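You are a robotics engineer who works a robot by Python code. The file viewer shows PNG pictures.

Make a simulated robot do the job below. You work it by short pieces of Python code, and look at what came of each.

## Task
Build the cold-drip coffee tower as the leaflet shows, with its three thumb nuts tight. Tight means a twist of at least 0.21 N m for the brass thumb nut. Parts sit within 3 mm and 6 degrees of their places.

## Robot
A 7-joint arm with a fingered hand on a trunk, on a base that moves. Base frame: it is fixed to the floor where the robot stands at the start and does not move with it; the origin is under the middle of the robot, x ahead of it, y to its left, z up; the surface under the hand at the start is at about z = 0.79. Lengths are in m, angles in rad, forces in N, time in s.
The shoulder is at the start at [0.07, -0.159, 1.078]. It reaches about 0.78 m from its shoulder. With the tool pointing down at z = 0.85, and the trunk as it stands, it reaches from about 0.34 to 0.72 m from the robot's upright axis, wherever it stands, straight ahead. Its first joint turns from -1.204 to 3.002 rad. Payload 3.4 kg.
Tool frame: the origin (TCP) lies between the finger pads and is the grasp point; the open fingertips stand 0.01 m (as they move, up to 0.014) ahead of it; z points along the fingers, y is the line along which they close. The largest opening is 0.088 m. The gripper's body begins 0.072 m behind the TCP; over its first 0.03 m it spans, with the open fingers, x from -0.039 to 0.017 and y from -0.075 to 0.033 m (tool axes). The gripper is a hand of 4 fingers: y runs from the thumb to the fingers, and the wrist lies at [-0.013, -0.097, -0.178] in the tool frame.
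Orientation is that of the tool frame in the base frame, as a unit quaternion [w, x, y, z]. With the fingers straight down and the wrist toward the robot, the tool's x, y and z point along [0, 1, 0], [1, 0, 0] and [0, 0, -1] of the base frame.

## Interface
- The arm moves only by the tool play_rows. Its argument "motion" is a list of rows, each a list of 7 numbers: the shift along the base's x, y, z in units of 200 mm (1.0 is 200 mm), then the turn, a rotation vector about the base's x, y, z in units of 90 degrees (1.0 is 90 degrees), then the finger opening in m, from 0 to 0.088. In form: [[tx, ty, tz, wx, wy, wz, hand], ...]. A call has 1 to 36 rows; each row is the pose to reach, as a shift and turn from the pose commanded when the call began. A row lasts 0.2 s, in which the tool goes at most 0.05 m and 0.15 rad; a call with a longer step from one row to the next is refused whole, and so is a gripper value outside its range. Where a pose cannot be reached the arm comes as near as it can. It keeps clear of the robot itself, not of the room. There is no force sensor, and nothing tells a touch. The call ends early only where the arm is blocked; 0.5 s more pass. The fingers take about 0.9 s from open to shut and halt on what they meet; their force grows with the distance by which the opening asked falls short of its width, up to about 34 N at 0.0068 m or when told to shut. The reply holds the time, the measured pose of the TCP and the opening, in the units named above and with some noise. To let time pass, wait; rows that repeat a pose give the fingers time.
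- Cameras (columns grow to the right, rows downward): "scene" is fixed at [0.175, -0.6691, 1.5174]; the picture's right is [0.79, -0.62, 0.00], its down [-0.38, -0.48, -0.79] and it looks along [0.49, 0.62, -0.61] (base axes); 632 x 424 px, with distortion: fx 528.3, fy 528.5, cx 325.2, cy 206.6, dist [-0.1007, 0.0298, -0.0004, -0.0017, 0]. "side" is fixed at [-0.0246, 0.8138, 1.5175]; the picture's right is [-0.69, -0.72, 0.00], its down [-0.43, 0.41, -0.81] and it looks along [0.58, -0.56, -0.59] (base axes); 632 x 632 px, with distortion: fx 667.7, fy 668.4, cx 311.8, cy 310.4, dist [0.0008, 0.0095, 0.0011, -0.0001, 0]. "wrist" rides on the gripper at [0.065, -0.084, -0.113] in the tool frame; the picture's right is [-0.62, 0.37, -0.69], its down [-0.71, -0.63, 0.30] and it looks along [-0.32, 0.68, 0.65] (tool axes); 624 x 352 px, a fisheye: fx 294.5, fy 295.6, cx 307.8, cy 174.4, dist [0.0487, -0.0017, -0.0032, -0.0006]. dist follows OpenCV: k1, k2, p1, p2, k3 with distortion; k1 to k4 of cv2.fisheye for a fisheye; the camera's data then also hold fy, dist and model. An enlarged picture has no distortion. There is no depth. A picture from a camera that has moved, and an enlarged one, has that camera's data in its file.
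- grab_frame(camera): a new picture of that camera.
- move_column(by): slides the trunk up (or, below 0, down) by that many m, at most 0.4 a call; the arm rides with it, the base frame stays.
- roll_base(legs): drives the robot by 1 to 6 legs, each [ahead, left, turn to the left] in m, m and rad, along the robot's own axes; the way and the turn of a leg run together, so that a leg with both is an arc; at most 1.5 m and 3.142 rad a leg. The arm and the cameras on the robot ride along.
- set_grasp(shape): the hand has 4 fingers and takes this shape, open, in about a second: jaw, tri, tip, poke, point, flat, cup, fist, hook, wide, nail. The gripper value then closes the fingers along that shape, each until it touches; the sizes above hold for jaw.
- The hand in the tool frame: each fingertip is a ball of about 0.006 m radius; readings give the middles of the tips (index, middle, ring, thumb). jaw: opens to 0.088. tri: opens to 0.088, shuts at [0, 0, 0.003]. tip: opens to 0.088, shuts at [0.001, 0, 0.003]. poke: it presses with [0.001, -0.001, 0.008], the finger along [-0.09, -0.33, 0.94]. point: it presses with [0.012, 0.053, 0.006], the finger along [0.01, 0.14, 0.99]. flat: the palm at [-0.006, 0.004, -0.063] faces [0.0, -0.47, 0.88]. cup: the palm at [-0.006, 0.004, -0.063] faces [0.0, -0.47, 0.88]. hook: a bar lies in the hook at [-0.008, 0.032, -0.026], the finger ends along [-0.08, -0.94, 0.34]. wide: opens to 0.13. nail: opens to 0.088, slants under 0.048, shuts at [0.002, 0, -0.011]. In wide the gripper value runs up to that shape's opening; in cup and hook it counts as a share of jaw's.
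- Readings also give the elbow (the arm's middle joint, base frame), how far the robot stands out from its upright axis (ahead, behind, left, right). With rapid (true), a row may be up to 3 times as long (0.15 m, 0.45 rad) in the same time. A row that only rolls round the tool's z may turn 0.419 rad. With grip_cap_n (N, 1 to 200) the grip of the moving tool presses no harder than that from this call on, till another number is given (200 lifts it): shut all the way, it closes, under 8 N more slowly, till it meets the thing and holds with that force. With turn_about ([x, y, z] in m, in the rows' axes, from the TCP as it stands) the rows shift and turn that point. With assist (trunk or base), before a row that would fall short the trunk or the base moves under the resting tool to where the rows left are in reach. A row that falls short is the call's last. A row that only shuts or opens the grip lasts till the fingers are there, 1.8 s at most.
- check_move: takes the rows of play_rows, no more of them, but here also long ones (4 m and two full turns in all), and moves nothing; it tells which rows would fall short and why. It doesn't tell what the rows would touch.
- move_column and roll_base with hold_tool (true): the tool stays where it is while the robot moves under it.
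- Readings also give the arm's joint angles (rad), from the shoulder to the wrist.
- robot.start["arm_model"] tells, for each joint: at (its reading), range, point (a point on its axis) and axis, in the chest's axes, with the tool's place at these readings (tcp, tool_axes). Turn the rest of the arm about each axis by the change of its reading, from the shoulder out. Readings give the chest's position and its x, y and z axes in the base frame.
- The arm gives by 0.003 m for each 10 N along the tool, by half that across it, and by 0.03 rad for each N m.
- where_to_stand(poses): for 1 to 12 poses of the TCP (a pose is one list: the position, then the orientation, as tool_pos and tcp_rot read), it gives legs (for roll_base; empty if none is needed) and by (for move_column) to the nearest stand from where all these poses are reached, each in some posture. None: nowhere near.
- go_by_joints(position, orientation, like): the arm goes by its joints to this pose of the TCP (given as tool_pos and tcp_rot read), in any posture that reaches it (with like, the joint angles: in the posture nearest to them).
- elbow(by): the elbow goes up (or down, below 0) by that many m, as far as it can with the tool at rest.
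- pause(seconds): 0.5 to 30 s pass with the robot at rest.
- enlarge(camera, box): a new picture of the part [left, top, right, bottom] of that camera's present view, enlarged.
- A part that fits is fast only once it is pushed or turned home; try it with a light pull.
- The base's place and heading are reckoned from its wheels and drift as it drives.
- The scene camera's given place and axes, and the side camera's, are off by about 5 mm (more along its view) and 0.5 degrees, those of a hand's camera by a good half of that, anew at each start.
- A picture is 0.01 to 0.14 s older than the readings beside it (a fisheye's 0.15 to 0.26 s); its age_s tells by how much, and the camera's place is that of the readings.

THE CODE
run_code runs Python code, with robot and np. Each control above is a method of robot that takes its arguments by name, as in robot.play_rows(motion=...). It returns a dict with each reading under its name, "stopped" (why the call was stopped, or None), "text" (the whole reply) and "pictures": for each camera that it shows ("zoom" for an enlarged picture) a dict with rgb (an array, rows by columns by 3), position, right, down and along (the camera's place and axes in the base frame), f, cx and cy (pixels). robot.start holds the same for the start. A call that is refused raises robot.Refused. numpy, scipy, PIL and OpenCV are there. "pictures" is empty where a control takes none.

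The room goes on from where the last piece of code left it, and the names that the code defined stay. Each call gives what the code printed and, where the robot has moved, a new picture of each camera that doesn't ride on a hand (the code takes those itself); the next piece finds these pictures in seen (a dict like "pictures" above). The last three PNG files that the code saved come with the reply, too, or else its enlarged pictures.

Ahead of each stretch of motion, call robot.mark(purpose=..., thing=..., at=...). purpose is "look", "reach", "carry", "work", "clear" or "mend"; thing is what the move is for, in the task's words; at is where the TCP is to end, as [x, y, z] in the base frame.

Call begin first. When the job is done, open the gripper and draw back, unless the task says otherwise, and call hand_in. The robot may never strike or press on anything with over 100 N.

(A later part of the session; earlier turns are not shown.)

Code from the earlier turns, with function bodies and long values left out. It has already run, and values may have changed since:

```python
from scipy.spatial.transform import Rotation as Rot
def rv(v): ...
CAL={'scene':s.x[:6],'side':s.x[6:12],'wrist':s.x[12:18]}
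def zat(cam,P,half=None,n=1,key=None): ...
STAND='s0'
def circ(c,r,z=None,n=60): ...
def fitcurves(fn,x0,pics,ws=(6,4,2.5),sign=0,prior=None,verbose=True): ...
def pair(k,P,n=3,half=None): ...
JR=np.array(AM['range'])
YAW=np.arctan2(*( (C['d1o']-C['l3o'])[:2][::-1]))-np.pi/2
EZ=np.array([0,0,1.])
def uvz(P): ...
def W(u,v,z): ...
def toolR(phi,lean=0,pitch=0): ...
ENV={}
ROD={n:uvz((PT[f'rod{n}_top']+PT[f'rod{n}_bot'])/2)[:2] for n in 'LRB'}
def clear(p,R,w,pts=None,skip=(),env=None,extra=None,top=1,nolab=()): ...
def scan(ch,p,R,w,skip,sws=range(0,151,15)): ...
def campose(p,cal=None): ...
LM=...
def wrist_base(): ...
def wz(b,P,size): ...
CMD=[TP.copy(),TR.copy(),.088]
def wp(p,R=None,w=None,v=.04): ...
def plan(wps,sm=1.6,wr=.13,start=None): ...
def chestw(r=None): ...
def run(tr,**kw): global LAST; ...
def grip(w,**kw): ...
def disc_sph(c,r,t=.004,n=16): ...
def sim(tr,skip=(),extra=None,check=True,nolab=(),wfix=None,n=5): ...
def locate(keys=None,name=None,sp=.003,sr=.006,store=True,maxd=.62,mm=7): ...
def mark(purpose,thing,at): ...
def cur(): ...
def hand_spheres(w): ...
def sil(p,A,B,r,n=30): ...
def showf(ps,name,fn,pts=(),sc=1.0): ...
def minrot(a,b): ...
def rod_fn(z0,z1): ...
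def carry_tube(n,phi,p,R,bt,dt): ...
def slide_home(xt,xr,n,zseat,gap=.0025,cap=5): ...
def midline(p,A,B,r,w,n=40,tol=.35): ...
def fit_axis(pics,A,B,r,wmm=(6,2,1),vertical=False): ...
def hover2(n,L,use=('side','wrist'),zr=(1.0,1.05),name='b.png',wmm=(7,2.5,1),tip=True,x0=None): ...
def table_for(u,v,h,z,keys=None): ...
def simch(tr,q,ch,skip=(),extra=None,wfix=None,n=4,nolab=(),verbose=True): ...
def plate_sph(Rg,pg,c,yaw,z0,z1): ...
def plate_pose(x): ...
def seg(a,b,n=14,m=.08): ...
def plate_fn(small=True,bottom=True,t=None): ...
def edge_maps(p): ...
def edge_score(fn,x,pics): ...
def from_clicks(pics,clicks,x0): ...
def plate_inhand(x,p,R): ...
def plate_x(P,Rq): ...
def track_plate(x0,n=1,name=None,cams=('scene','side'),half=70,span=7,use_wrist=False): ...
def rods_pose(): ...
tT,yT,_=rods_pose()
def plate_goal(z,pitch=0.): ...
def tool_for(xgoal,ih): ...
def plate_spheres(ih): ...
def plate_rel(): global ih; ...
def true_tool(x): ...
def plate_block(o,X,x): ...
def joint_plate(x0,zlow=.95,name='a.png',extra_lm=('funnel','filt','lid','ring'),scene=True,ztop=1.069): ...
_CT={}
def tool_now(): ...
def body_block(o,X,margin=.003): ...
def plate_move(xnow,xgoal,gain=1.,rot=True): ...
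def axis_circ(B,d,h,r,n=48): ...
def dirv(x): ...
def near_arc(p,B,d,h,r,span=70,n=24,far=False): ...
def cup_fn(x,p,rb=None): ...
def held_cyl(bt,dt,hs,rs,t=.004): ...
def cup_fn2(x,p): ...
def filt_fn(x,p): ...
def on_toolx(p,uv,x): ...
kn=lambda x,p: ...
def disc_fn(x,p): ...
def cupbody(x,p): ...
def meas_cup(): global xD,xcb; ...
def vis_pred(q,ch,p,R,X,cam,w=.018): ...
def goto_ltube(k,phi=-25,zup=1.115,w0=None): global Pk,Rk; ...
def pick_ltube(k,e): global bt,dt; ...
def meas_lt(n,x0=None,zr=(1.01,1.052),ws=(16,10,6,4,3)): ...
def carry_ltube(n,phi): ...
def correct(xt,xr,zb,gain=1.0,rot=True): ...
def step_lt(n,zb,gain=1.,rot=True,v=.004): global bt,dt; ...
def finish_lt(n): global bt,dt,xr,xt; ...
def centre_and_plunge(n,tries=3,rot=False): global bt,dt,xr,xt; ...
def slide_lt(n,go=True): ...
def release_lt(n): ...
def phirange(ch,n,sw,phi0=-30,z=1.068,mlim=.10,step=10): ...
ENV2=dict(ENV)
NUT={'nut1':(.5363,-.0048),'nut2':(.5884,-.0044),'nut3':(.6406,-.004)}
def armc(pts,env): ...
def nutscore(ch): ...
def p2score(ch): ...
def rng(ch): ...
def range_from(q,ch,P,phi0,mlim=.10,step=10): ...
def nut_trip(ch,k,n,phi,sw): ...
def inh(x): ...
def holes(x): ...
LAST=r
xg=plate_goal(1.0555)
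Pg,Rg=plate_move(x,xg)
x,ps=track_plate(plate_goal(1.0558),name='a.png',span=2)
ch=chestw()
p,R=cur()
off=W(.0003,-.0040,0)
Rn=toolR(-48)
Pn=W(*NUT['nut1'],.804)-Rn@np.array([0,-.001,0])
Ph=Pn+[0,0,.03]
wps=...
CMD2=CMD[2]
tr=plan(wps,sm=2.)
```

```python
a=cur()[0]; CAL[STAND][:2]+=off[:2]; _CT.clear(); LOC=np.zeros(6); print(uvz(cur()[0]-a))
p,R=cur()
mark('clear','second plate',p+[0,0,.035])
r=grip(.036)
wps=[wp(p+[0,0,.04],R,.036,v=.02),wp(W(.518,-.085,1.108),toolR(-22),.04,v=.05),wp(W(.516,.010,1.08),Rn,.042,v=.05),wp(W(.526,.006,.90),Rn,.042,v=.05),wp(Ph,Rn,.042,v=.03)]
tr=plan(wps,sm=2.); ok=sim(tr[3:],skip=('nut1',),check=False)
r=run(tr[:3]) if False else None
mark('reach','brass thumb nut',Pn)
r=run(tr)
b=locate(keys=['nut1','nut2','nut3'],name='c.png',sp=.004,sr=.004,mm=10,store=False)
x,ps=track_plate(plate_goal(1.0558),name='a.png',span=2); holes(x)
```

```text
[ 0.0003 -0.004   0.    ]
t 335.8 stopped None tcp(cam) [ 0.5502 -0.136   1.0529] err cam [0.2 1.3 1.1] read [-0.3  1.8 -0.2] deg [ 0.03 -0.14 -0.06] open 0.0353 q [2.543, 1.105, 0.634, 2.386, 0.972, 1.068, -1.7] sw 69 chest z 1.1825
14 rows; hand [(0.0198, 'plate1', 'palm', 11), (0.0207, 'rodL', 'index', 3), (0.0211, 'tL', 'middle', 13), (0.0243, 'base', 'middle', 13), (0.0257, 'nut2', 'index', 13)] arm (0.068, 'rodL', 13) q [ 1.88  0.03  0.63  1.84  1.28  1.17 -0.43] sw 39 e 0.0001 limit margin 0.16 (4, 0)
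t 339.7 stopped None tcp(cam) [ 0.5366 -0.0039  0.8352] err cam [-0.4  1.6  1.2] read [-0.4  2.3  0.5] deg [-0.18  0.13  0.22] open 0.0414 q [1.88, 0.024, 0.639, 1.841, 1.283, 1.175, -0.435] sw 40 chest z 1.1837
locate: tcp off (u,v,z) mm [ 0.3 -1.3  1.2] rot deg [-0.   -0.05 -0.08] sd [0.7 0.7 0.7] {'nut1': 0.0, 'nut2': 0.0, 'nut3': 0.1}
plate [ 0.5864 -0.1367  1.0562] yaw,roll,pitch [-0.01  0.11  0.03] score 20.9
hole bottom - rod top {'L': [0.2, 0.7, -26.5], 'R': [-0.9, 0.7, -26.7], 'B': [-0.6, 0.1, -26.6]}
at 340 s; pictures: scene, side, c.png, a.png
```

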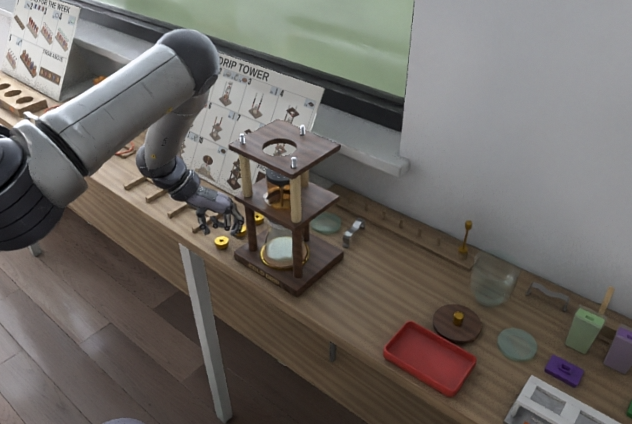

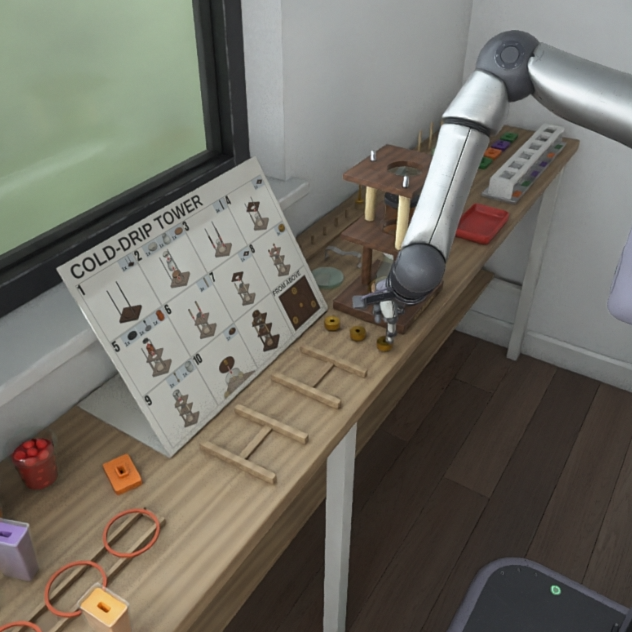

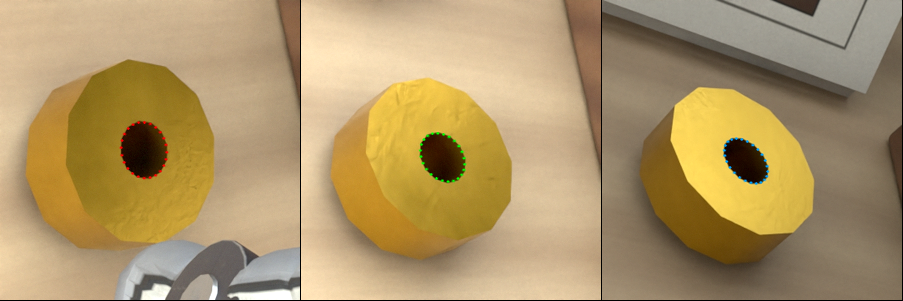

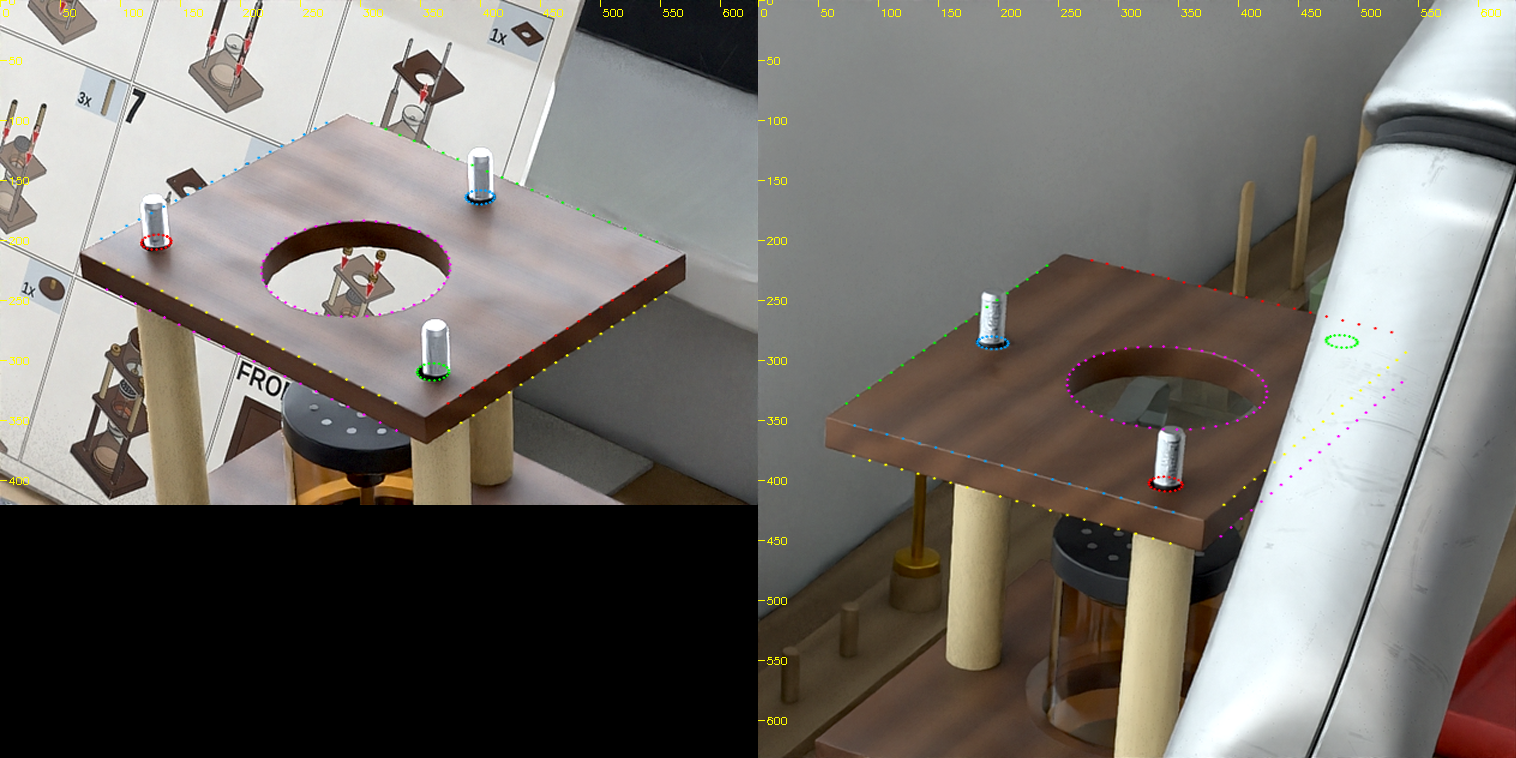

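```python
NH=[.012,.014]
def nut_pose(x): 
    d=np.array([x[3],x[4],1.]); return x[:3],minrot(EZ,d/np.linalg.norm(d))@rv([0,0,x[5]])
def nut_fn(hole=True,h=None,r=None,ne=5):
    def fn(x,p):
        P,R=nut_pose(x); hh=h or (x[6] if len(x)>6 else NH[0]); rr=r or (x[7] if len(x)>7 else NH[1]); o,_=campose(p); ol=(o-P)@R
        a=np.arange(13)*np.pi/6; V=np.stack([rr*np.cos(a),rr*np.sin(a),0*a],1); t=np.linspace(.15,.85,ne)[:,None]
        if 'vis_n' not in p: p['vis_n']=[i for i in range(12) if (ol[:2]-V[i,:2])@(V[i,:2]+V[i+1,:2])/np.linalg.norm(V[i,:2]+V[i+1,:2])>.15*np.linalg.norm(ol[:2])]
        out=[V[i]+(V[i+1]-V[i])*t for i in range(12)]+[V[i]+(V[i+1]-V[i])*t-[0,0,hh] for i in p['vis_n']]
        if hole: an=np.linspace(0,2*np.pi,24); out.append(np.stack([.0042*np.cos(an),.0042*np.sin(an),0*an],1))
        return [c@R.T+P for c in out]
    return fn
z=wz(b,W(*NUT['nut1'],.80),.022)
best=[]
for a in np.radians(np.arange(0,30,3)):
    z.pop('vis_n',None); x0=np.r_[W(*NUT['nut1'],.8055),0,0,a]; best.append((edge_score(nut_fn(),x0,[z]),a))
a=max(best)[1]; z.pop('vis_n',None); x0=np.r_[W(*NUT['nut1'],.8055),0,0,a,.012,.014]
xn=fitcurves(nut_fn(),x0,[z],ws=(12,8,5,3),prior=lambda y:np.r_[(y[2]-.8055)*1e5,y[3:5]*1e3])
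print(uvz(xn[:3]),np.degrees(xn[5]-YAW),xn[6:]); showf([z],'a.png',lambda p:nut_fn()(xn,p),sc=1.2)
print(LAST['fingertips'])
```

```text
fit [ 0.5243  0.1127  0.8055 -0.0004  0.      0.23    0.011   0.014 ] med 0.23 n 112
[ 0.5363 -0.0048  0.8055] 0.5341177342845398 [0.011 0.014]
[[0.0074, 0.0255, 0.0036], [-0.0078, 0.0277, 0.003], [-0.0208, -0.0065, -0.0478], [0.0004, -0.028, 0.0033]]
at 340 s; pictures: a.png
```

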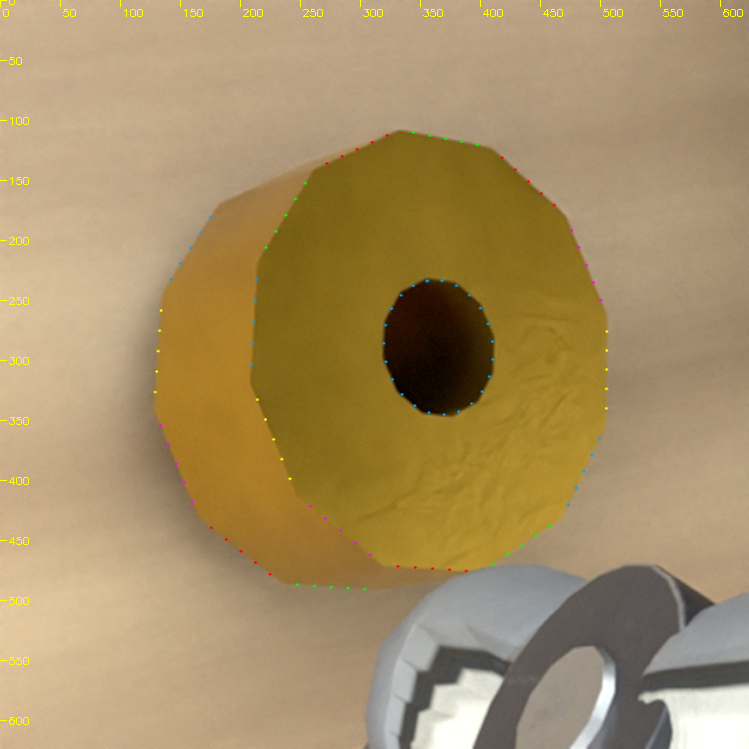

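```python
NH[0]=.011
Rn=toolR(-45); Pn=W(*NUT['nut1'],.804)-Rn@np.array([0,-.001,0]); e=W(-.0001,.0003,.0018)
tr=plan([wp(Pn-e,Rn,.042,v=.012)],sm=1.); ok=sim(tr,skip=('nut1',),check=False)
r=run(tr); r=grip(0.0,grip_cap_n=7)
def nut_track(x0,cams=('wrist',),name=None,b=None,hole=True,spin=True,tilt=.05,search=0,half=30):
    ps=[]
    for c in cams:
        if c=='wrist': ps.append(wz(b or wrist_base(),x0[:3]-[0,0,.004],.026))
        else: ps.append(zat(c,x0[:3],half=half if c=='scene' else half*1.0,n=1))
    fn0=nut_fn(hole)
    def fn(x,p):
        cs=fn0(x,p)
        if 'keep' not in p:
            o,_=campose(p); p['keep']=[i for i,c in enumerate(cs) if body_block(o,c,.0005).mean()<.5]
        return [cs[i] for i in p['keep']]
    best=[]
    for a in(np.radians(np.arange(-15,15,2.5)) if spin else [0]):
        for dz in(np.arange(-search,search+1e-6,.0007) if search else [0]):
            x=x0.copy(); x[5]+=a; x[2]+=dz
            for p in ps: p.pop('vis_n',None); p.pop('keep',None)
            best.append((edge_score(fn0,x,ps),x))
    best.sort(key=lambda a:-a[0]); out=[]
    for s,x in best[:3]:
        for p in ps: p.pop('vis_n',None); p.pop('keep',None)
        y=fitcurves(fn,x,ps,ws=(14,9,5,3),prior=lambda y:(y[3:5]-x0[3:5])/tilt,verbose=False); out.append((edge_score(fn0,y,ps),y))
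    out.sort(key=lambda a:-a[0]); y=out[0][1]
    for p in ps: p.pop('vis_n',None); p.pop('keep',None)
    pt,Rt=tool_now(); d=np.array([y[3],y[4],1.])
    print('nut top',np.round(uvz(y[:3]),4),'tilt',np.round(np.degrees(uvz(d)[:2]),1),'spin',round(float(np.degrees(y[5]-YAW))%30,1),'| in tool mm',np.round((y[:3]-pt)@Rt*1e3,1),'axis',np.round(np.degrees((d@Rt)[:2]),1),'score',round(float(out[0][0]),2))
    if name: showf(ps,name,lambda p:fn(y,p),sc=1.0)
    return y,ps
print(LAST['fingertips'])
xn1,ps=nut_track(xn[:6].copy(),name='a.png',search=.002)
```

```text
4 rows; hand [(0.0017, 'table', 'middle', 3), (0.0102, 'nut2', 'index', 3), (0.0113, 'base', 'middle', 3), (0.0212, 'tL', 'middle', 0), (0.0262, 'rodL', 'middle', 0)] arm (0.057, 'rodL', 3) q [ 1.8   0.    0.58  1.79  1.19  1.13 -0.41] sw 39 e 0.0001 limit margin 0.41 (2, 3)
t 341.5 stopped None tcp(cam) [ 0.537  -0.0042  0.8007] err cam [-0.1  1.6 -1.5] read [ 0.8  2.6 -1.5] deg [-0.08  0.3  -0.01] open 0.0412 q [1.796, -0.005, 0.59, 1.782, 1.201, 1.131, -0.419] sw 39 chest z 1.1837
t 342.3 stopped None tcp(cam) [ 0.5363 -0.0042  0.801 ] err cam [-0.8  1.6 -1.2] read [ 0.2  2.5 -1.1] deg [-0.02  0.37 -0.04] open 0.0213 q [1.796, -0.005, 0.592, 1.784, 1.201, 1.129, -0.419] sw 39 chest z 1.1837
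[[0.0079, 0.0161, 0.0044], [-0.0069, 0.0171, 0.003], [-0.0208, -0.0065, -0.0478], [0.0002, -0.0197, 0.0029]]
nut top [ 0.5341 -0.002   0.8059] tilt [ 0.2 -0.1] spin 0.4 | in tool mm [-0.  -3.2 -4.9] axis [-0.2 -0.1] score 5.96
at 342 s; pictures: scene, side, a.png
```

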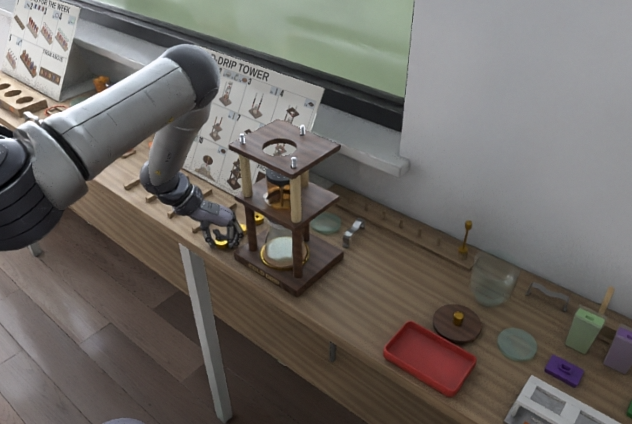

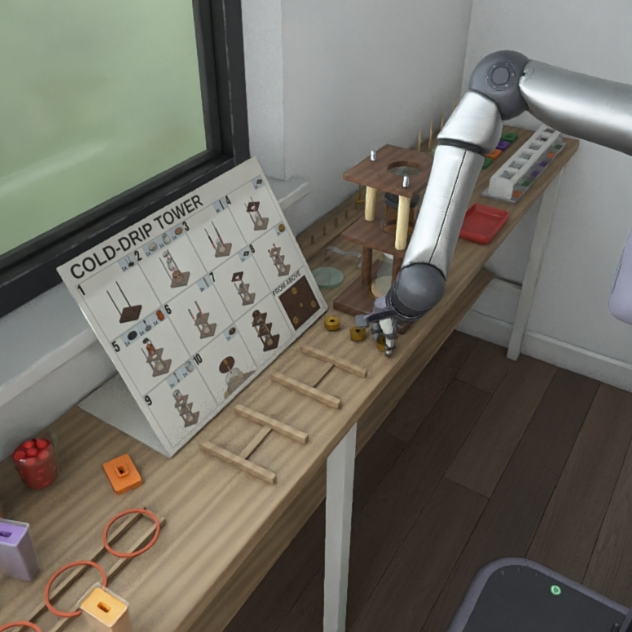

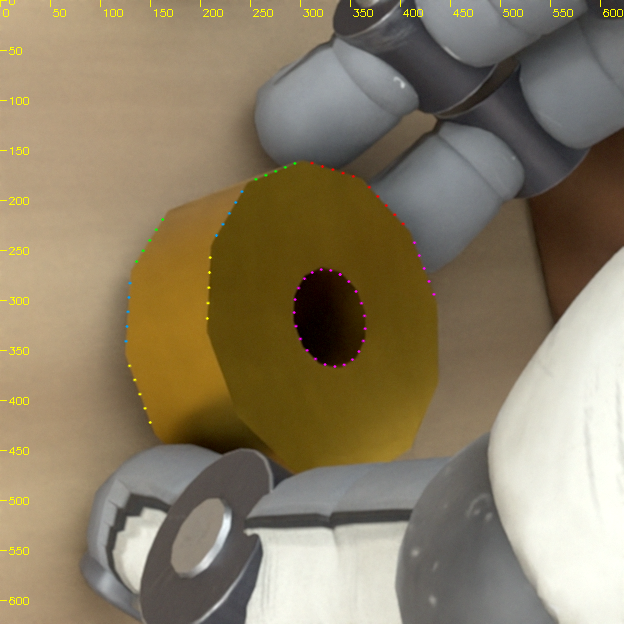

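```python
LM.pop('nut1',None); NUT1ENV=ENV.pop('nut1',None); ENV2.pop('nut1',None)
p,R=cur(); pt,Rt=tool_now(); nt=(xn1[:3]-pt)@Rt
def nut_sph(nt): return np.vstack([np.c_[disc_sph(nt+[0,0,h],.014,.004)] for h in(.003,.008)]+[[[*(nt+[0,0,.010]),.005]]])
def over(n,phi,ztop,nt): R=toolR(phi); return W(*ROD[n],ztop)-R@nt,R
for ph in(10,0):
    Ph,Rh=over('R',ph,1.073+.0145+.007,nt)
    wps=[wp(p+W(-.004,.005,.05),R,0.,v=.025),wp(W(.522,.008,1.06),R,0.,v=.05),wp(W(.525,-.03,1.125),toolR(-30),0.,v=.05),wp(Ph+[0,0,.025],Rh,0.,v=.05),wp(Ph,Rh,0.,v=.015)]
    tr=plan(wps,sm=2.); ok=sim(tr[1:],extra=nut_sph(nt),wfix=.028,check=False)
    q=simch(tr,np.array(LAST['joint angles']),chestw(),verbose=False); print(range_from(q,chestw(),Ph,ph,mlim=.08,step=5), range_from(q,chestw(),Ph-[0,0,.024],ph,mlim=.08,step=5))
```

```text
17 rows; hand [(0.0065, 'rodR', 'held', 16), (0.0198, 'plate1', 'palm', 1), (0.0212, 'nut2', 'index', 0), (0.0231, 'plate2', 'middle', 16), (0.0249, 'table', 'middle', 0)] arm (0.067, 'rodL', 0) q [ 2.65  1.32  0.68  2.11  1.5   1.05 -2.54] sw 83 e 0.0 limit margin 0.29 (4, 10)
[(20, 7), (-135, 6)] [(20, 7), (-150, 6)]
16 rows; hand [(0.0065, 'rodR', 'held', 15), (0.0201, 'plate1', 'palm', 1), (0.0205, 'nut2', 'index', 0), (0.0231, 'plate2', 'middle', 15), (0.0237, 'table', 'middle', 0)] arm (0.066, 'rodL', 0) q [ 2.67  1.28  0.65  2.14  1.41  1.1  -2.29] sw 80 e 0.0 limit margin 0.27 (1, 12)
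[(20, 7), (-140, 6)] [(20, 7), (-155, 6)]
at 342 s; pictures: none, as the robot has not moved
```

```python
ph=12
Ph,Rh=over('R',ph,1.073+.0145+.007,nt)
mark('carry','brass thumb nut',Ph-[0,0,.009])
wps=[wp(p+W(-.004,.005,.05),R,0.,v=.025),wp(W(.522,.008,1.06),R,0.,v=.05),wp(W(.525,-.03,1.125),toolR(-30),0.,v=.05),wp(Ph+[0,0,.025],Rh,0.,v=.045),wp(Ph,Rh,0.,v=.012)]
tr=plan(wps,sm=2.); r=run(tr)
pt,Rt=tool_now(); x0=np.r_[pt+Rt@nt,0,0,xn1[5]+np.radians(ph+45)]
xw,ps=nut_track(x0,name='a.png',search=.0015); nt=(xw[:3]-pt)@Rt
pf=pair('n',W(*ROD['R'],1.078),n=1,half=26)
bb=wrist_base(); zr=wz(bb,W(*ROD['R'],1.07),.03)
rodc=lambda p:sil(p,W(*ROD['R'],1.057),W(*ROD['R'],1.071),.004,12)+[circ(W(*ROD['R'],1.073),.0028,n=16)]
showf(pf+[zr],'b.png',lambda p:nut_fn()(xw,p)+rodc(p),sc=1.0)
```

```text
t 347.5 stopped None tcp(cam) [ 0.5604 -0.1958  1.0897] err cam [-0.   0.8  0.1] read [-0.   0.6  1.4] deg [-0.11  0.07 -0.07] open 0.0191 q [2.616, 1.319, 0.714, 2.108, 1.511, 1.045, -2.574] sw 83 chest z 1.1821
nut top [ 0.5592 -0.1955  1.0943] tilt [1.  1.1] spin 26.6 | in tool mm [ 0.6 -1.2 -4.6] axis [0.7 1.1] score 5.29
at 348 s; pictures: scene, side, a.png, b.png
```

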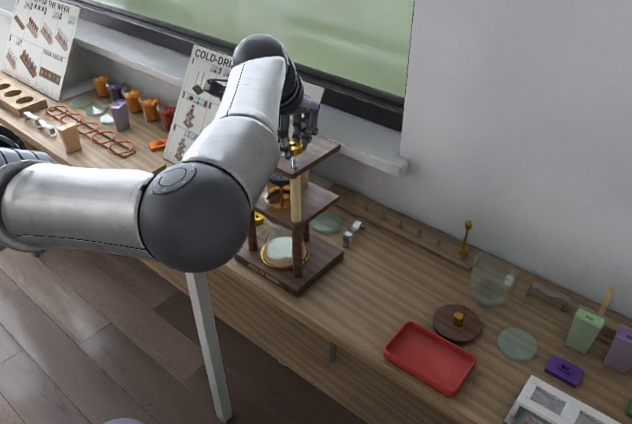

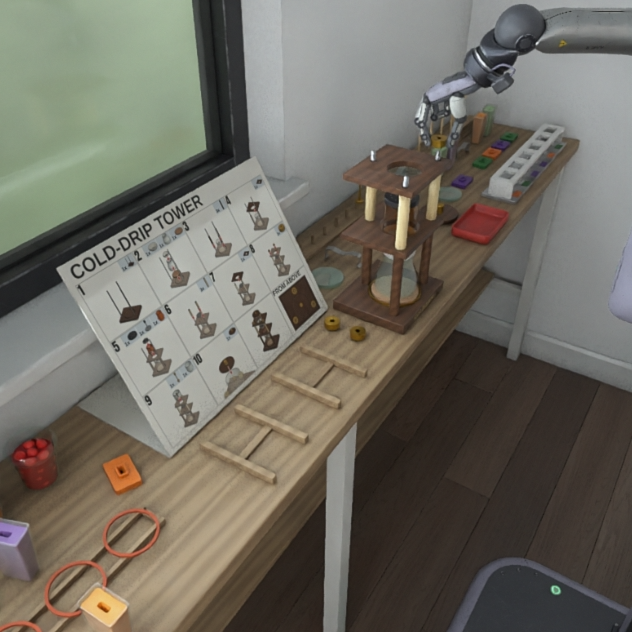

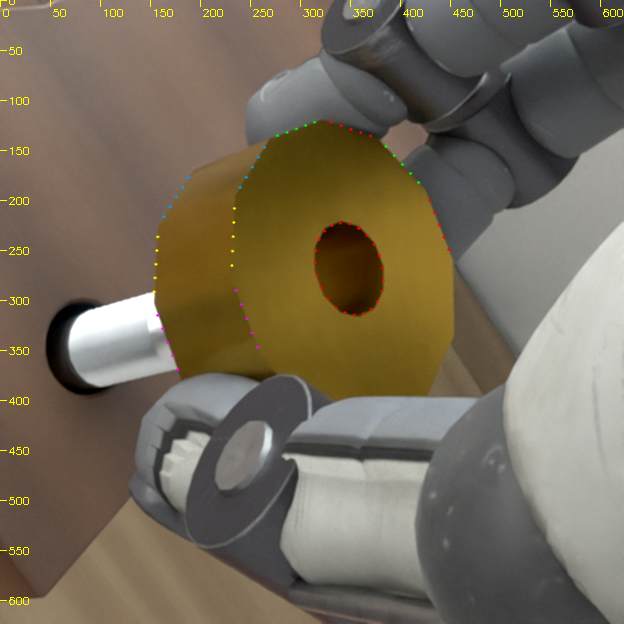

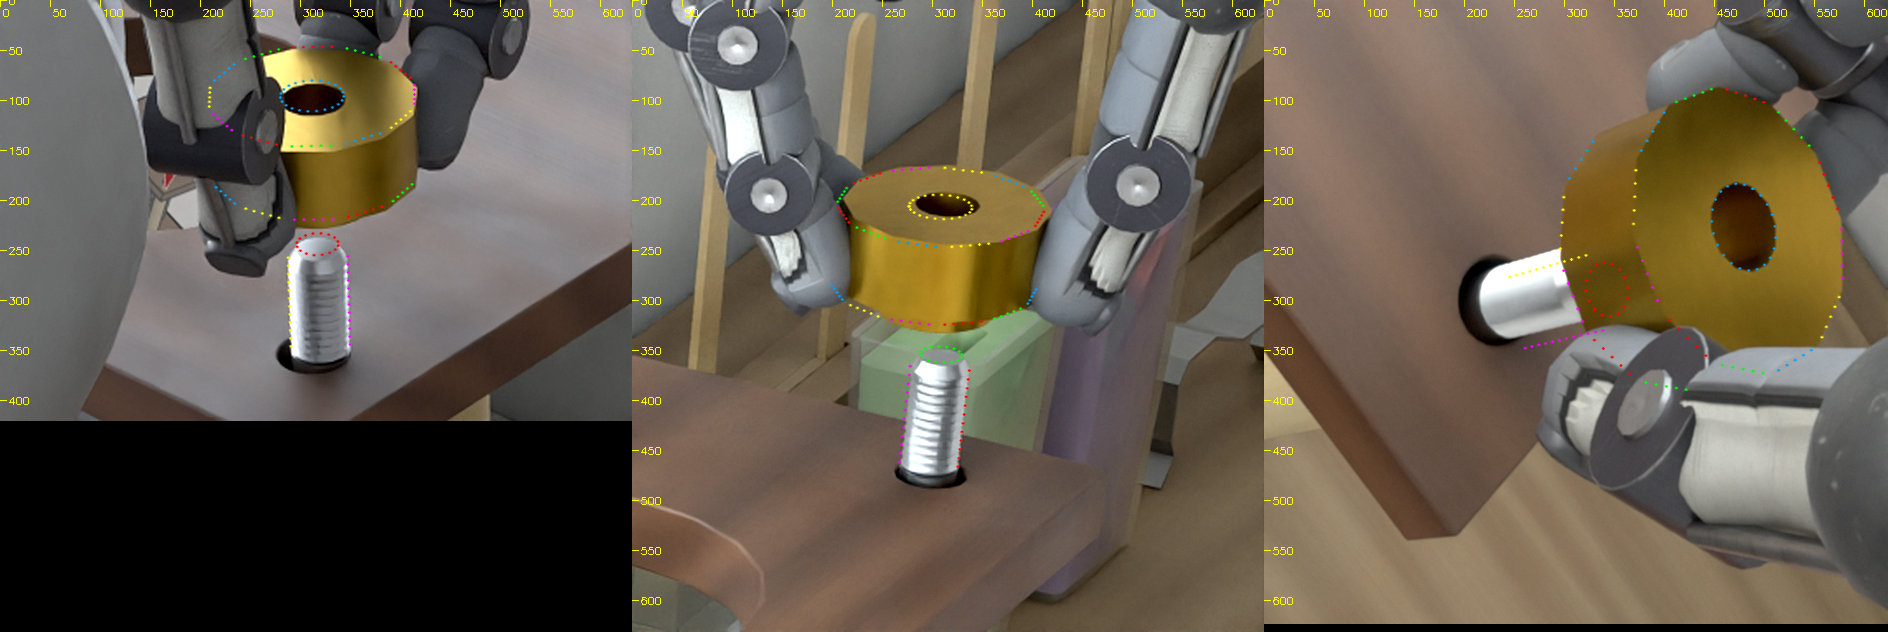

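```python
def nut_fix(x0,ps,name=None,spin=True,search=0,tilt=.05,rodn=None,zr=(1.058,1.069)):
    fn0=nut_fn(True)
    def fn(x,p):
        cs=fn0(x,p)
        if 'keep' not in p:
            o,_=campose(p); p['keep']=[i for i,c in enumerate(cs) if body_block(o,c,-.001).mean()<.5]
        return [cs[i] for i in p['keep']]
    def clr():
        for p in ps: p.pop('vis_n',None); p.pop('keep',None)
    best=[]
    for a in(np.radians(np.arange(-15,15,3.)) if spin else [0]):
        for dz in(np.arange(-search,search+1e-6,.0005) if search else [0]):
            x=x0.copy(); x[5]+=a; x[2]+=dz; clr(); best.append((edge_score(fn0,x,ps),x))
    best.sort(key=lambda a:-a[0]); out=[]
    for s,x in best[:3]:
        clr(); y=fitcurves(fn,x,ps,ws=(10,7,4,3),prior=lambda y:(y[3:5]-x0[3:5])/tilt,verbose=False); out.append((edge_score(fn0,y,ps),y))
    out.sort(key=lambda a:-a[0]); y=out[0][1]; clr(); d=np.array([y[3],y[4],1.])
    print('fixed: nut top',np.round(uvz(y[:3]),4),'tilt',np.round(np.degrees(uvz(d)[:2]),1),'spin',round(float(np.degrees(y[5]-YAW))%30,1),'score',round(float(out[0][0]),2))
    if name: showf(ps,name,lambda p:fn(y,p),sc=1.3)
    return y
xf=nut_fix(xw,pf,'a.png',search=.001)
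def rod_fit(n,ps,z0=1.058,z1=1.069):
    y=fitcurves(rod_fn(z0,z1),W(*ROD[n],0)[:2],ps,ws=(8,5,3),verbose=False); print('rod',n,np.round(uvz(np.r_[y,0])[:2],4),ROD[n]); return y
yr=rod_fit('R',pf)
d=np.array([xf[3],xf[4],1.]); B=xf[:3]-d*.0145; print('bottom - rod',np.round(uvz(B-np.r_[yr,1.073])*1e3,2))
```

```text
fixed: nut top [ 0.5579 -0.1947  1.0952] tilt [0.3 0.6] spin 22.9 score 8.75
rod R [ 0.5573 -0.1973] [ 0.5573 -0.1973]
bottom - rod [0.5  2.49 7.67]
at 348 s; pictures: a.png
```

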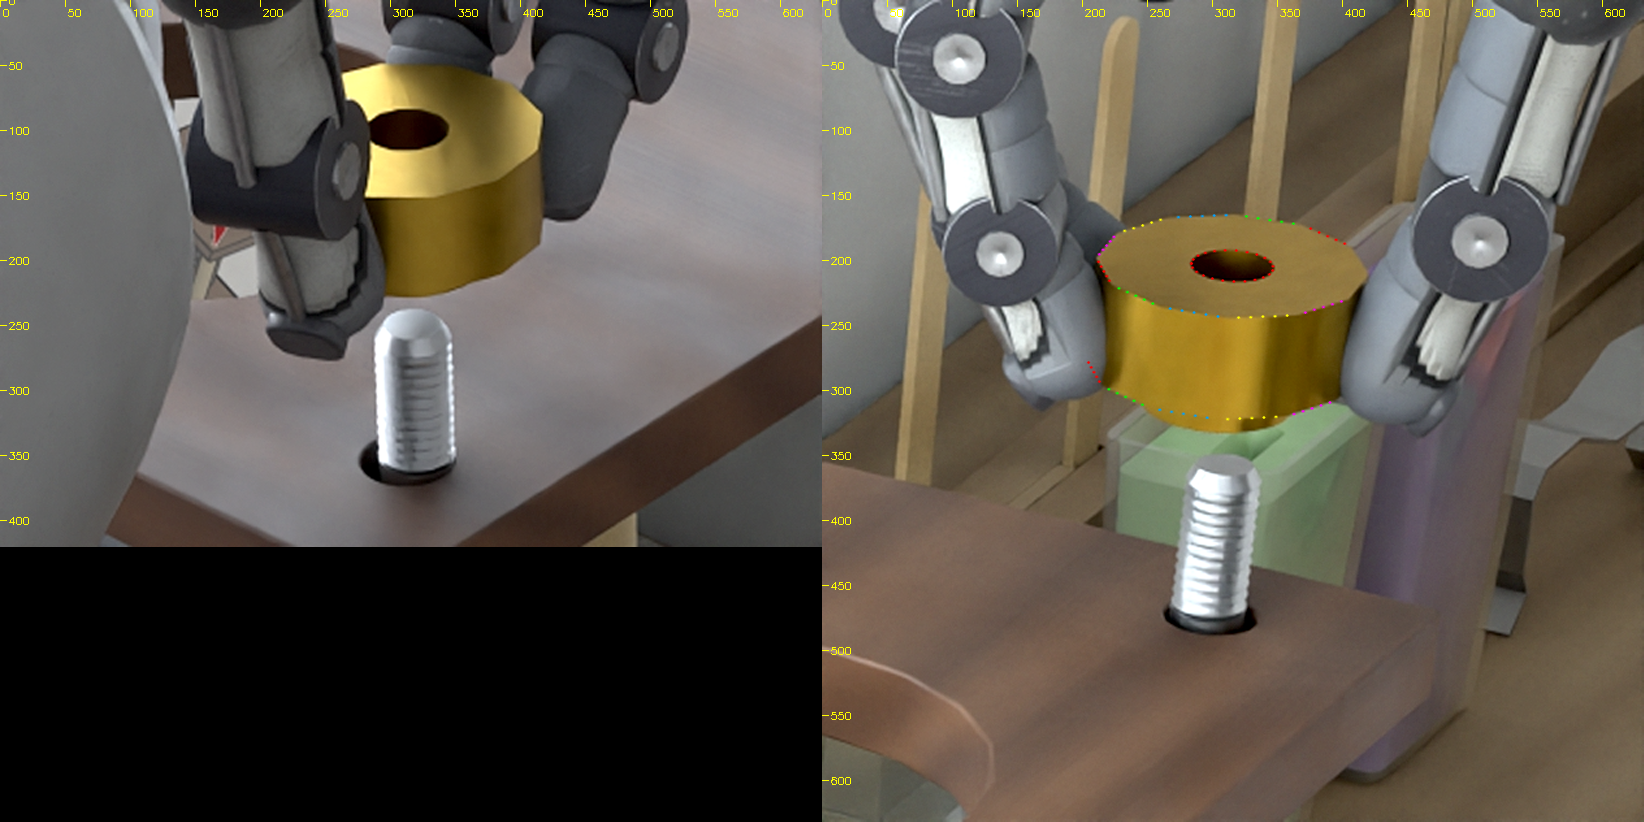

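```python
def hand_block(o,X,margin=0.,off=None):
    p,R=tool_now(); p=p+(0 if off is None else off); S,lab=hand_spheres(max(LAST['opening']+.004,.014)); k=~np.isin(lab,('cam','bracket')) if np.linalg.norm(o-p)<.2 else np.ones(len(S),bool); S=S[k]; Cc=S[:,:3]@R.T+p; rr=S[:,3]
    d=X-o; L=np.linalg.norm(d,axis=1); d=d/L[:,None]; t=np.clip(d@(Cc-o).T,0,L[:,None]-.002)
    D=np.linalg.norm((Cc-o)[None]-t[...,None]*d[:,None],axis=2)-rr; return D.min(1)<margin
def nut_fix(x0,ps,name=None,spin=True,search=0,tilt=.05,xy=0,hole=True,quiet=False):
    fn0=nut_fn(hole)
    def fn(x,p):
        cs=fn0(x,p)
        if 'keep' not in p:
            o,_=campose(p); p['keep']=[i for i,c in enumerate(cs) if hand_block(o,c,-.001).mean()<.5]
        return [cs[i] for i in p['keep']]
    def clr():
        for p in ps: p.pop('vis_n',None); p.pop('keep',None)
    best=[]
    g=np.arange(-xy,xy+1e-6,.001) if xy else [0]
    for dz in(np.arange(-search,search+1e-6,.0005) if search else [0]):
        for dx in g:
            for dy in g:
                x=x0.copy(); x[:3]+=[dx,dy,dz]; clr(); best.append((edge_score(fn0,x,ps),x))
    best.sort(key=lambda a:-a[0]); b2=[]
    for s,x1 in best[:3]:
        for a in(np.radians(np.arange(-15,15,3.)) if spin else [0]):
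            x=x1.copy(); x[5]+=a; clr(); b2.append((edge_score(fn0,x,ps),x))
    b2.sort(key=lambda a:-a[0]); out=[]
    for s,x in b2[:4]:
        clr(); y=fitcurves(fn,x,ps,ws=(8,6,4,3),prior=lambda y:(y[3:5]-x0[3:5])/tilt,verbose=False); out.append((edge_score(fn0,y,ps),y))
    out.sort(key=lambda a:-a[0]); y=out[0][1]; clr(); d=np.array([y[3],y[4],1.])
    if not quiet: print('fixed: nut top',np.round(uvz(y[:3]),4),'tilt',np.round(np.degrees(uvz(d)[:2]),1),'spin',round(float(np.degrees(y[5]-YAW))%30,1),'score',round(float(out[0][0]),2))
    if name: showf(ps,name,lambda p:fn(y,p),sc=1.3)
    return y
xf=nut_fix(xw,pf,'a.png',search=.001,xy=.002)
d=np.array([xf[3],xf[4],1.]); B=xf[:3]-d*.0145; print('bottom - rod',np.round(uvz(B-np.r_[yr,1.073])*1e3,2), 'fixed - wrist',np.round(uvz(xf[:3]-xw[:3])*1e3,2))
```

```text
fixed: nut top [ 0.5585 -0.1964  1.0944] tilt [0.3 0.5] spin 22.3 score 11.76
bottom - rod [1.09 0.82 6.94] fixed - wrist [-0.69 -0.92  0.13]
at 348 s; pictures: a.png
```

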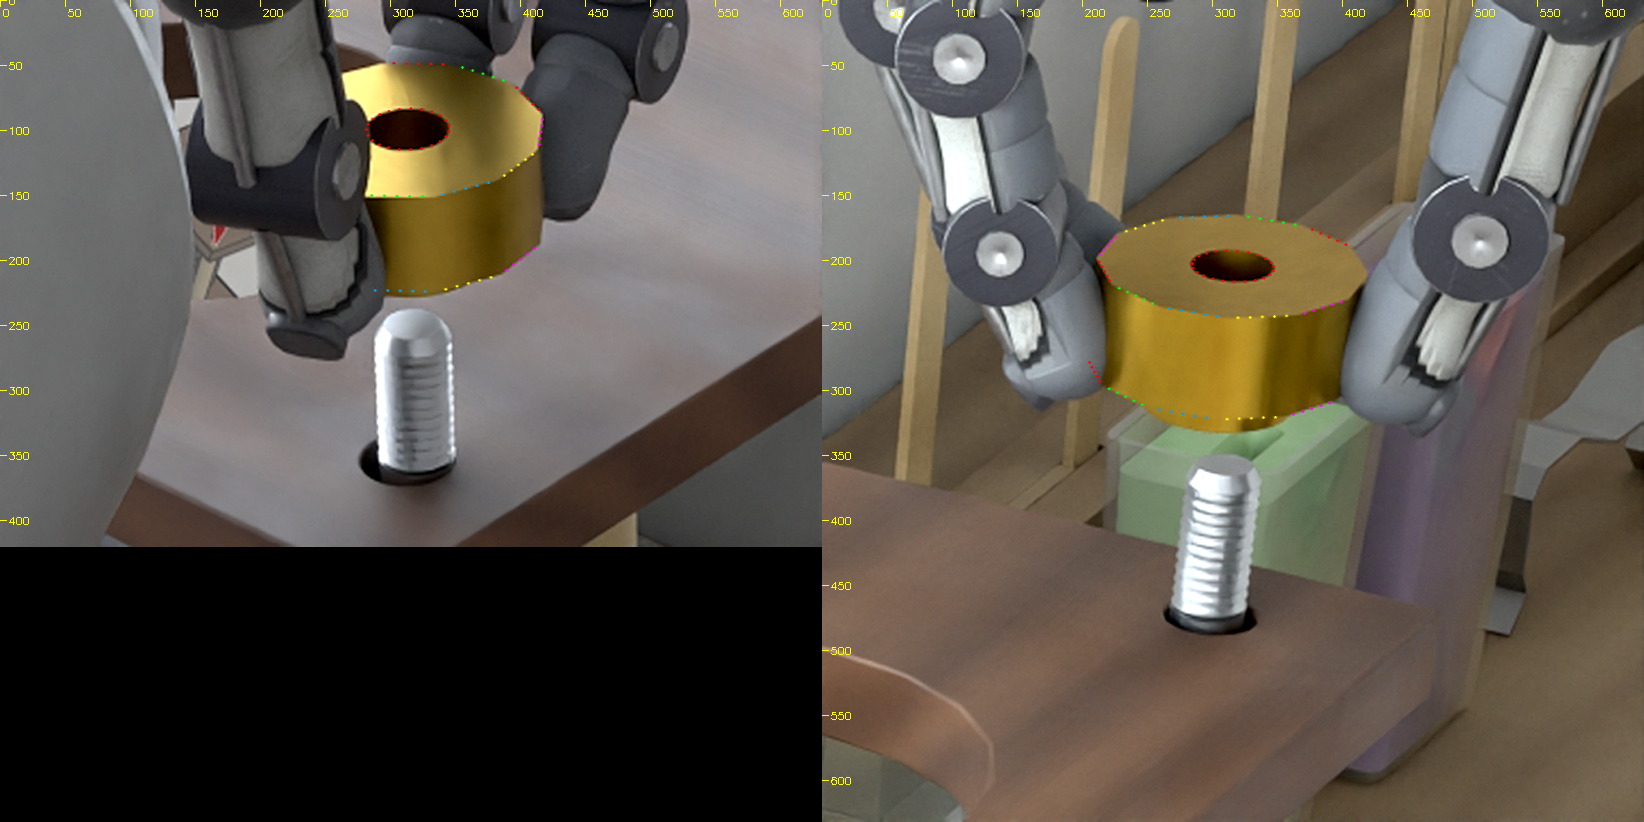

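```python
p,R=cur(); dxy=np.r_[yr-B[:2],0]
tr=plan([wp(p+dxy+[0,0,-.004],R,0.,v=.003),wp(p+dxy+[0,0,-.009],R,0.,v=.0025)],sm=1.)
r=run(tr,grip_cap_n=6)
pf=pair('n',W(*ROD['R'],1.075),n=1,half=26)
x0=xf.copy(); x0[:3]+=dxy+[0,0,-.009]
xf=nut_fix(x0,pf,'a.png',search=.002,xy=.001)
d=np.array([xf[3],xf[4],1.]); B=xf[:3]-d*.0145; print('bottom - rod',np.round(uvz(B-np.r_[yr,1.073])*1e3,2))
pt,Rt=tool_now(); x0=xf.copy(); xw,ps=nut_track(x0,search=.001); print(LAST['fingertips'])
```

```text
t 348.9 stopped None tcp(cam) [ 0.5602 -0.1957  1.0806] err cam [ 0.9  1.8 -0. ] read [ 1.1  2.4 -0.5] deg [-0.21 -0.04 -0.05] open 0.0166 q [2.602, 1.326, 0.702, 2.117, 1.487, 1.028, -2.566] sw 83 chest z 1.1821
fixed: nut top [ 0.5578 -0.197   1.0847] tilt [-0.2  1.8] spin 24.7 score 11.43
bottom - rod [ 0.54 -0.09 -2.84]
nut top [ 0.5579 -0.1955  1.085 ] tilt [-0.6  1.6] spin 25.0 | in tool mm [ 0.6 -2.2 -4.4] axis [ 1.5 -0.3] score 5.14
[[0.0086, 0.0137, 0.0034], [-0.0072, 0.0136, 0.0023], [-0.0213, -0.0039, -0.0534], [0.0001, -0.0197, 0.0026]]
at 349 s; pictures: scene, side, a.png
```

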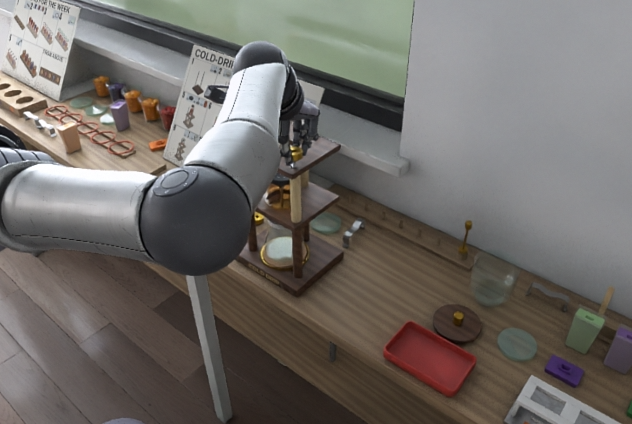

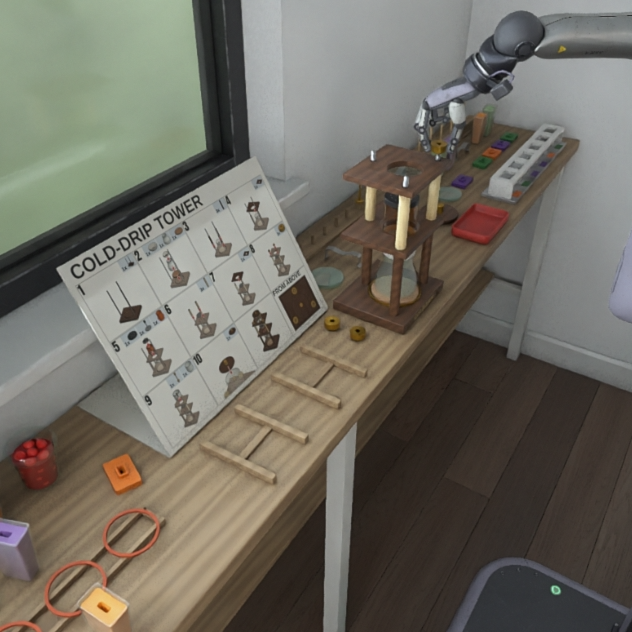

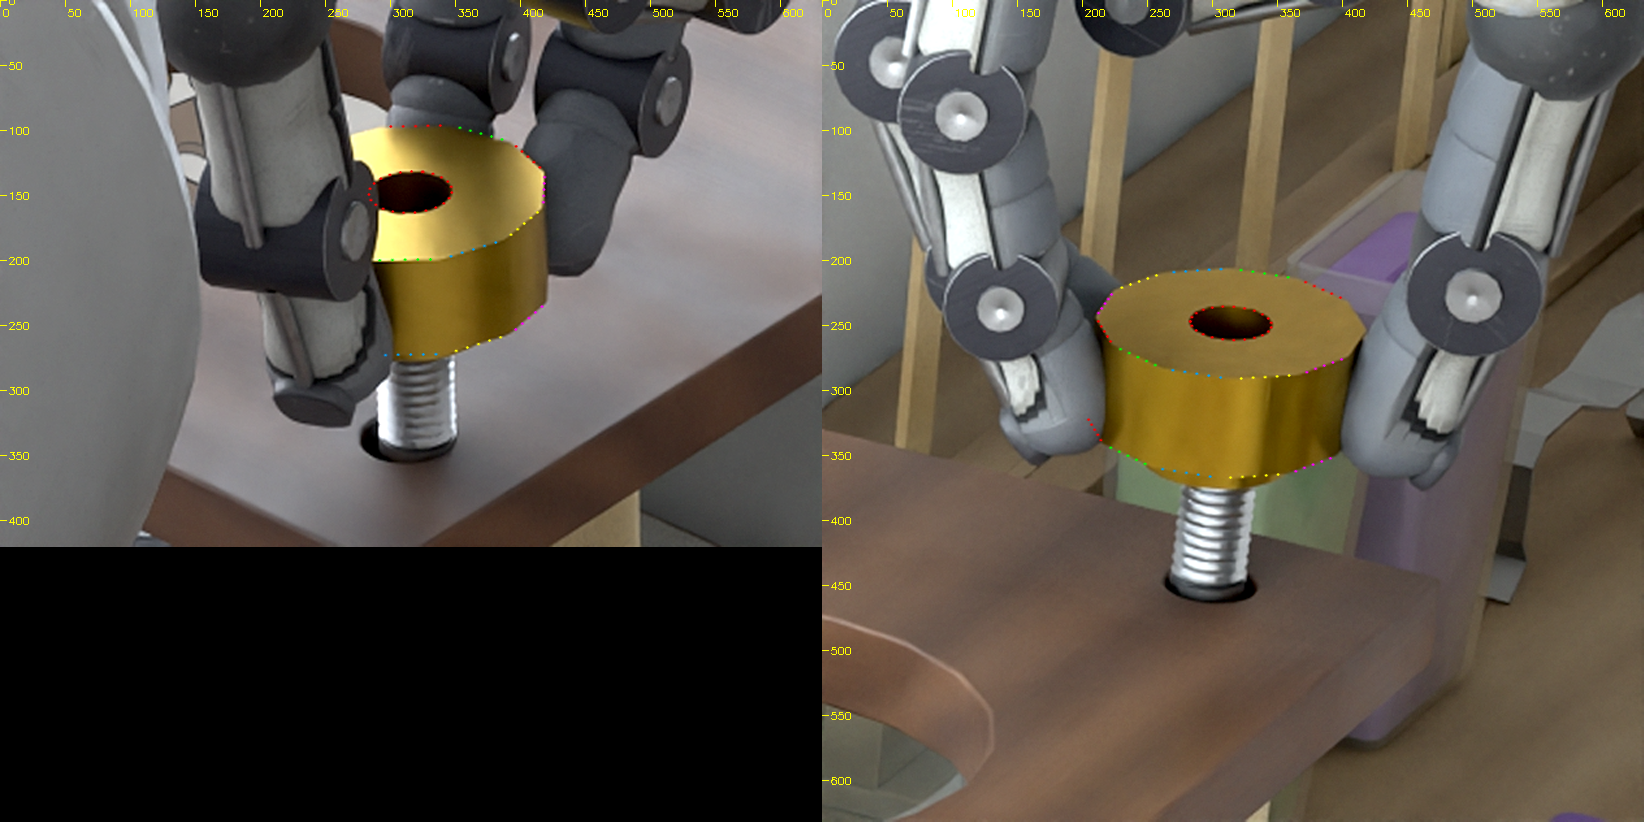

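```python
p,R=cur()
tr=plan([wp(p+[0,0,-.0025],R,0.,v=.0015)],sm=1.)
r=run(tr)
def look(x0,n,name='a.png',search=.002,xy=.001,cams=('scene','side'),wrist=True,hole=True):
    ps=[zat(c,W(*ROD[n],1.072),half=26,n=1) for c in cams]
    xf=nut_fix(x0,ps,name,search=search,xy=xy,hole=hole) if len(ps) else x0
    d=np.array([xf[3],xf[4],1.]); B=xf[:3]-d*.0145; print('bottom - rod',np.round(uvz(B-W(*ROD[n],1.073))*1e3,2),'gap to plate',round((B[2]-1.0562)*1e3,2))
    xw=nut_track(xf.copy(),search=.001,hole=hole)[0] if wrist else None
    return xf,xw
x0=xf.copy(); x0[2]-=.0015
xf,xw=look(x0,'R'); print(LAST['fingertips'])
```

```text
t 349.8 stopped None tcp(cam) [ 0.5597 -0.1962  1.079 ] err cam [0.4 1.3 0.9] read [0.7 1.5 1.2] deg [-0.26 -0.05 -0.1 ] open 0.0166 q [2.601, 1.333, 0.698, 2.122, 1.48, 1.026, -2.564] sw 83 chest z 1.1821
fixed: nut top [ 0.5575 -0.1972  1.0832] tilt [-0.3  1.3] spin 24.7 score 11.59
bottom - rod [ 0.23 -0.15 -4.33] gap to plate 12.47
nut top [ 0.5568 -0.1958  1.0841] tilt [-0.7  1.4] spin 24.0 | in tool mm [ 1.  -2.8 -5.1] axis [ 1.3 -0.4] score 5.22
[[0.0086, 0.0137, 0.0034], [-0.0072, 0.0136, 0.0023], [-0.0213, -0.0039, -0.0534], [0.0001, -0.0197, 0.0026]]
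at 350 s; pictures: scene, side, a.png
```

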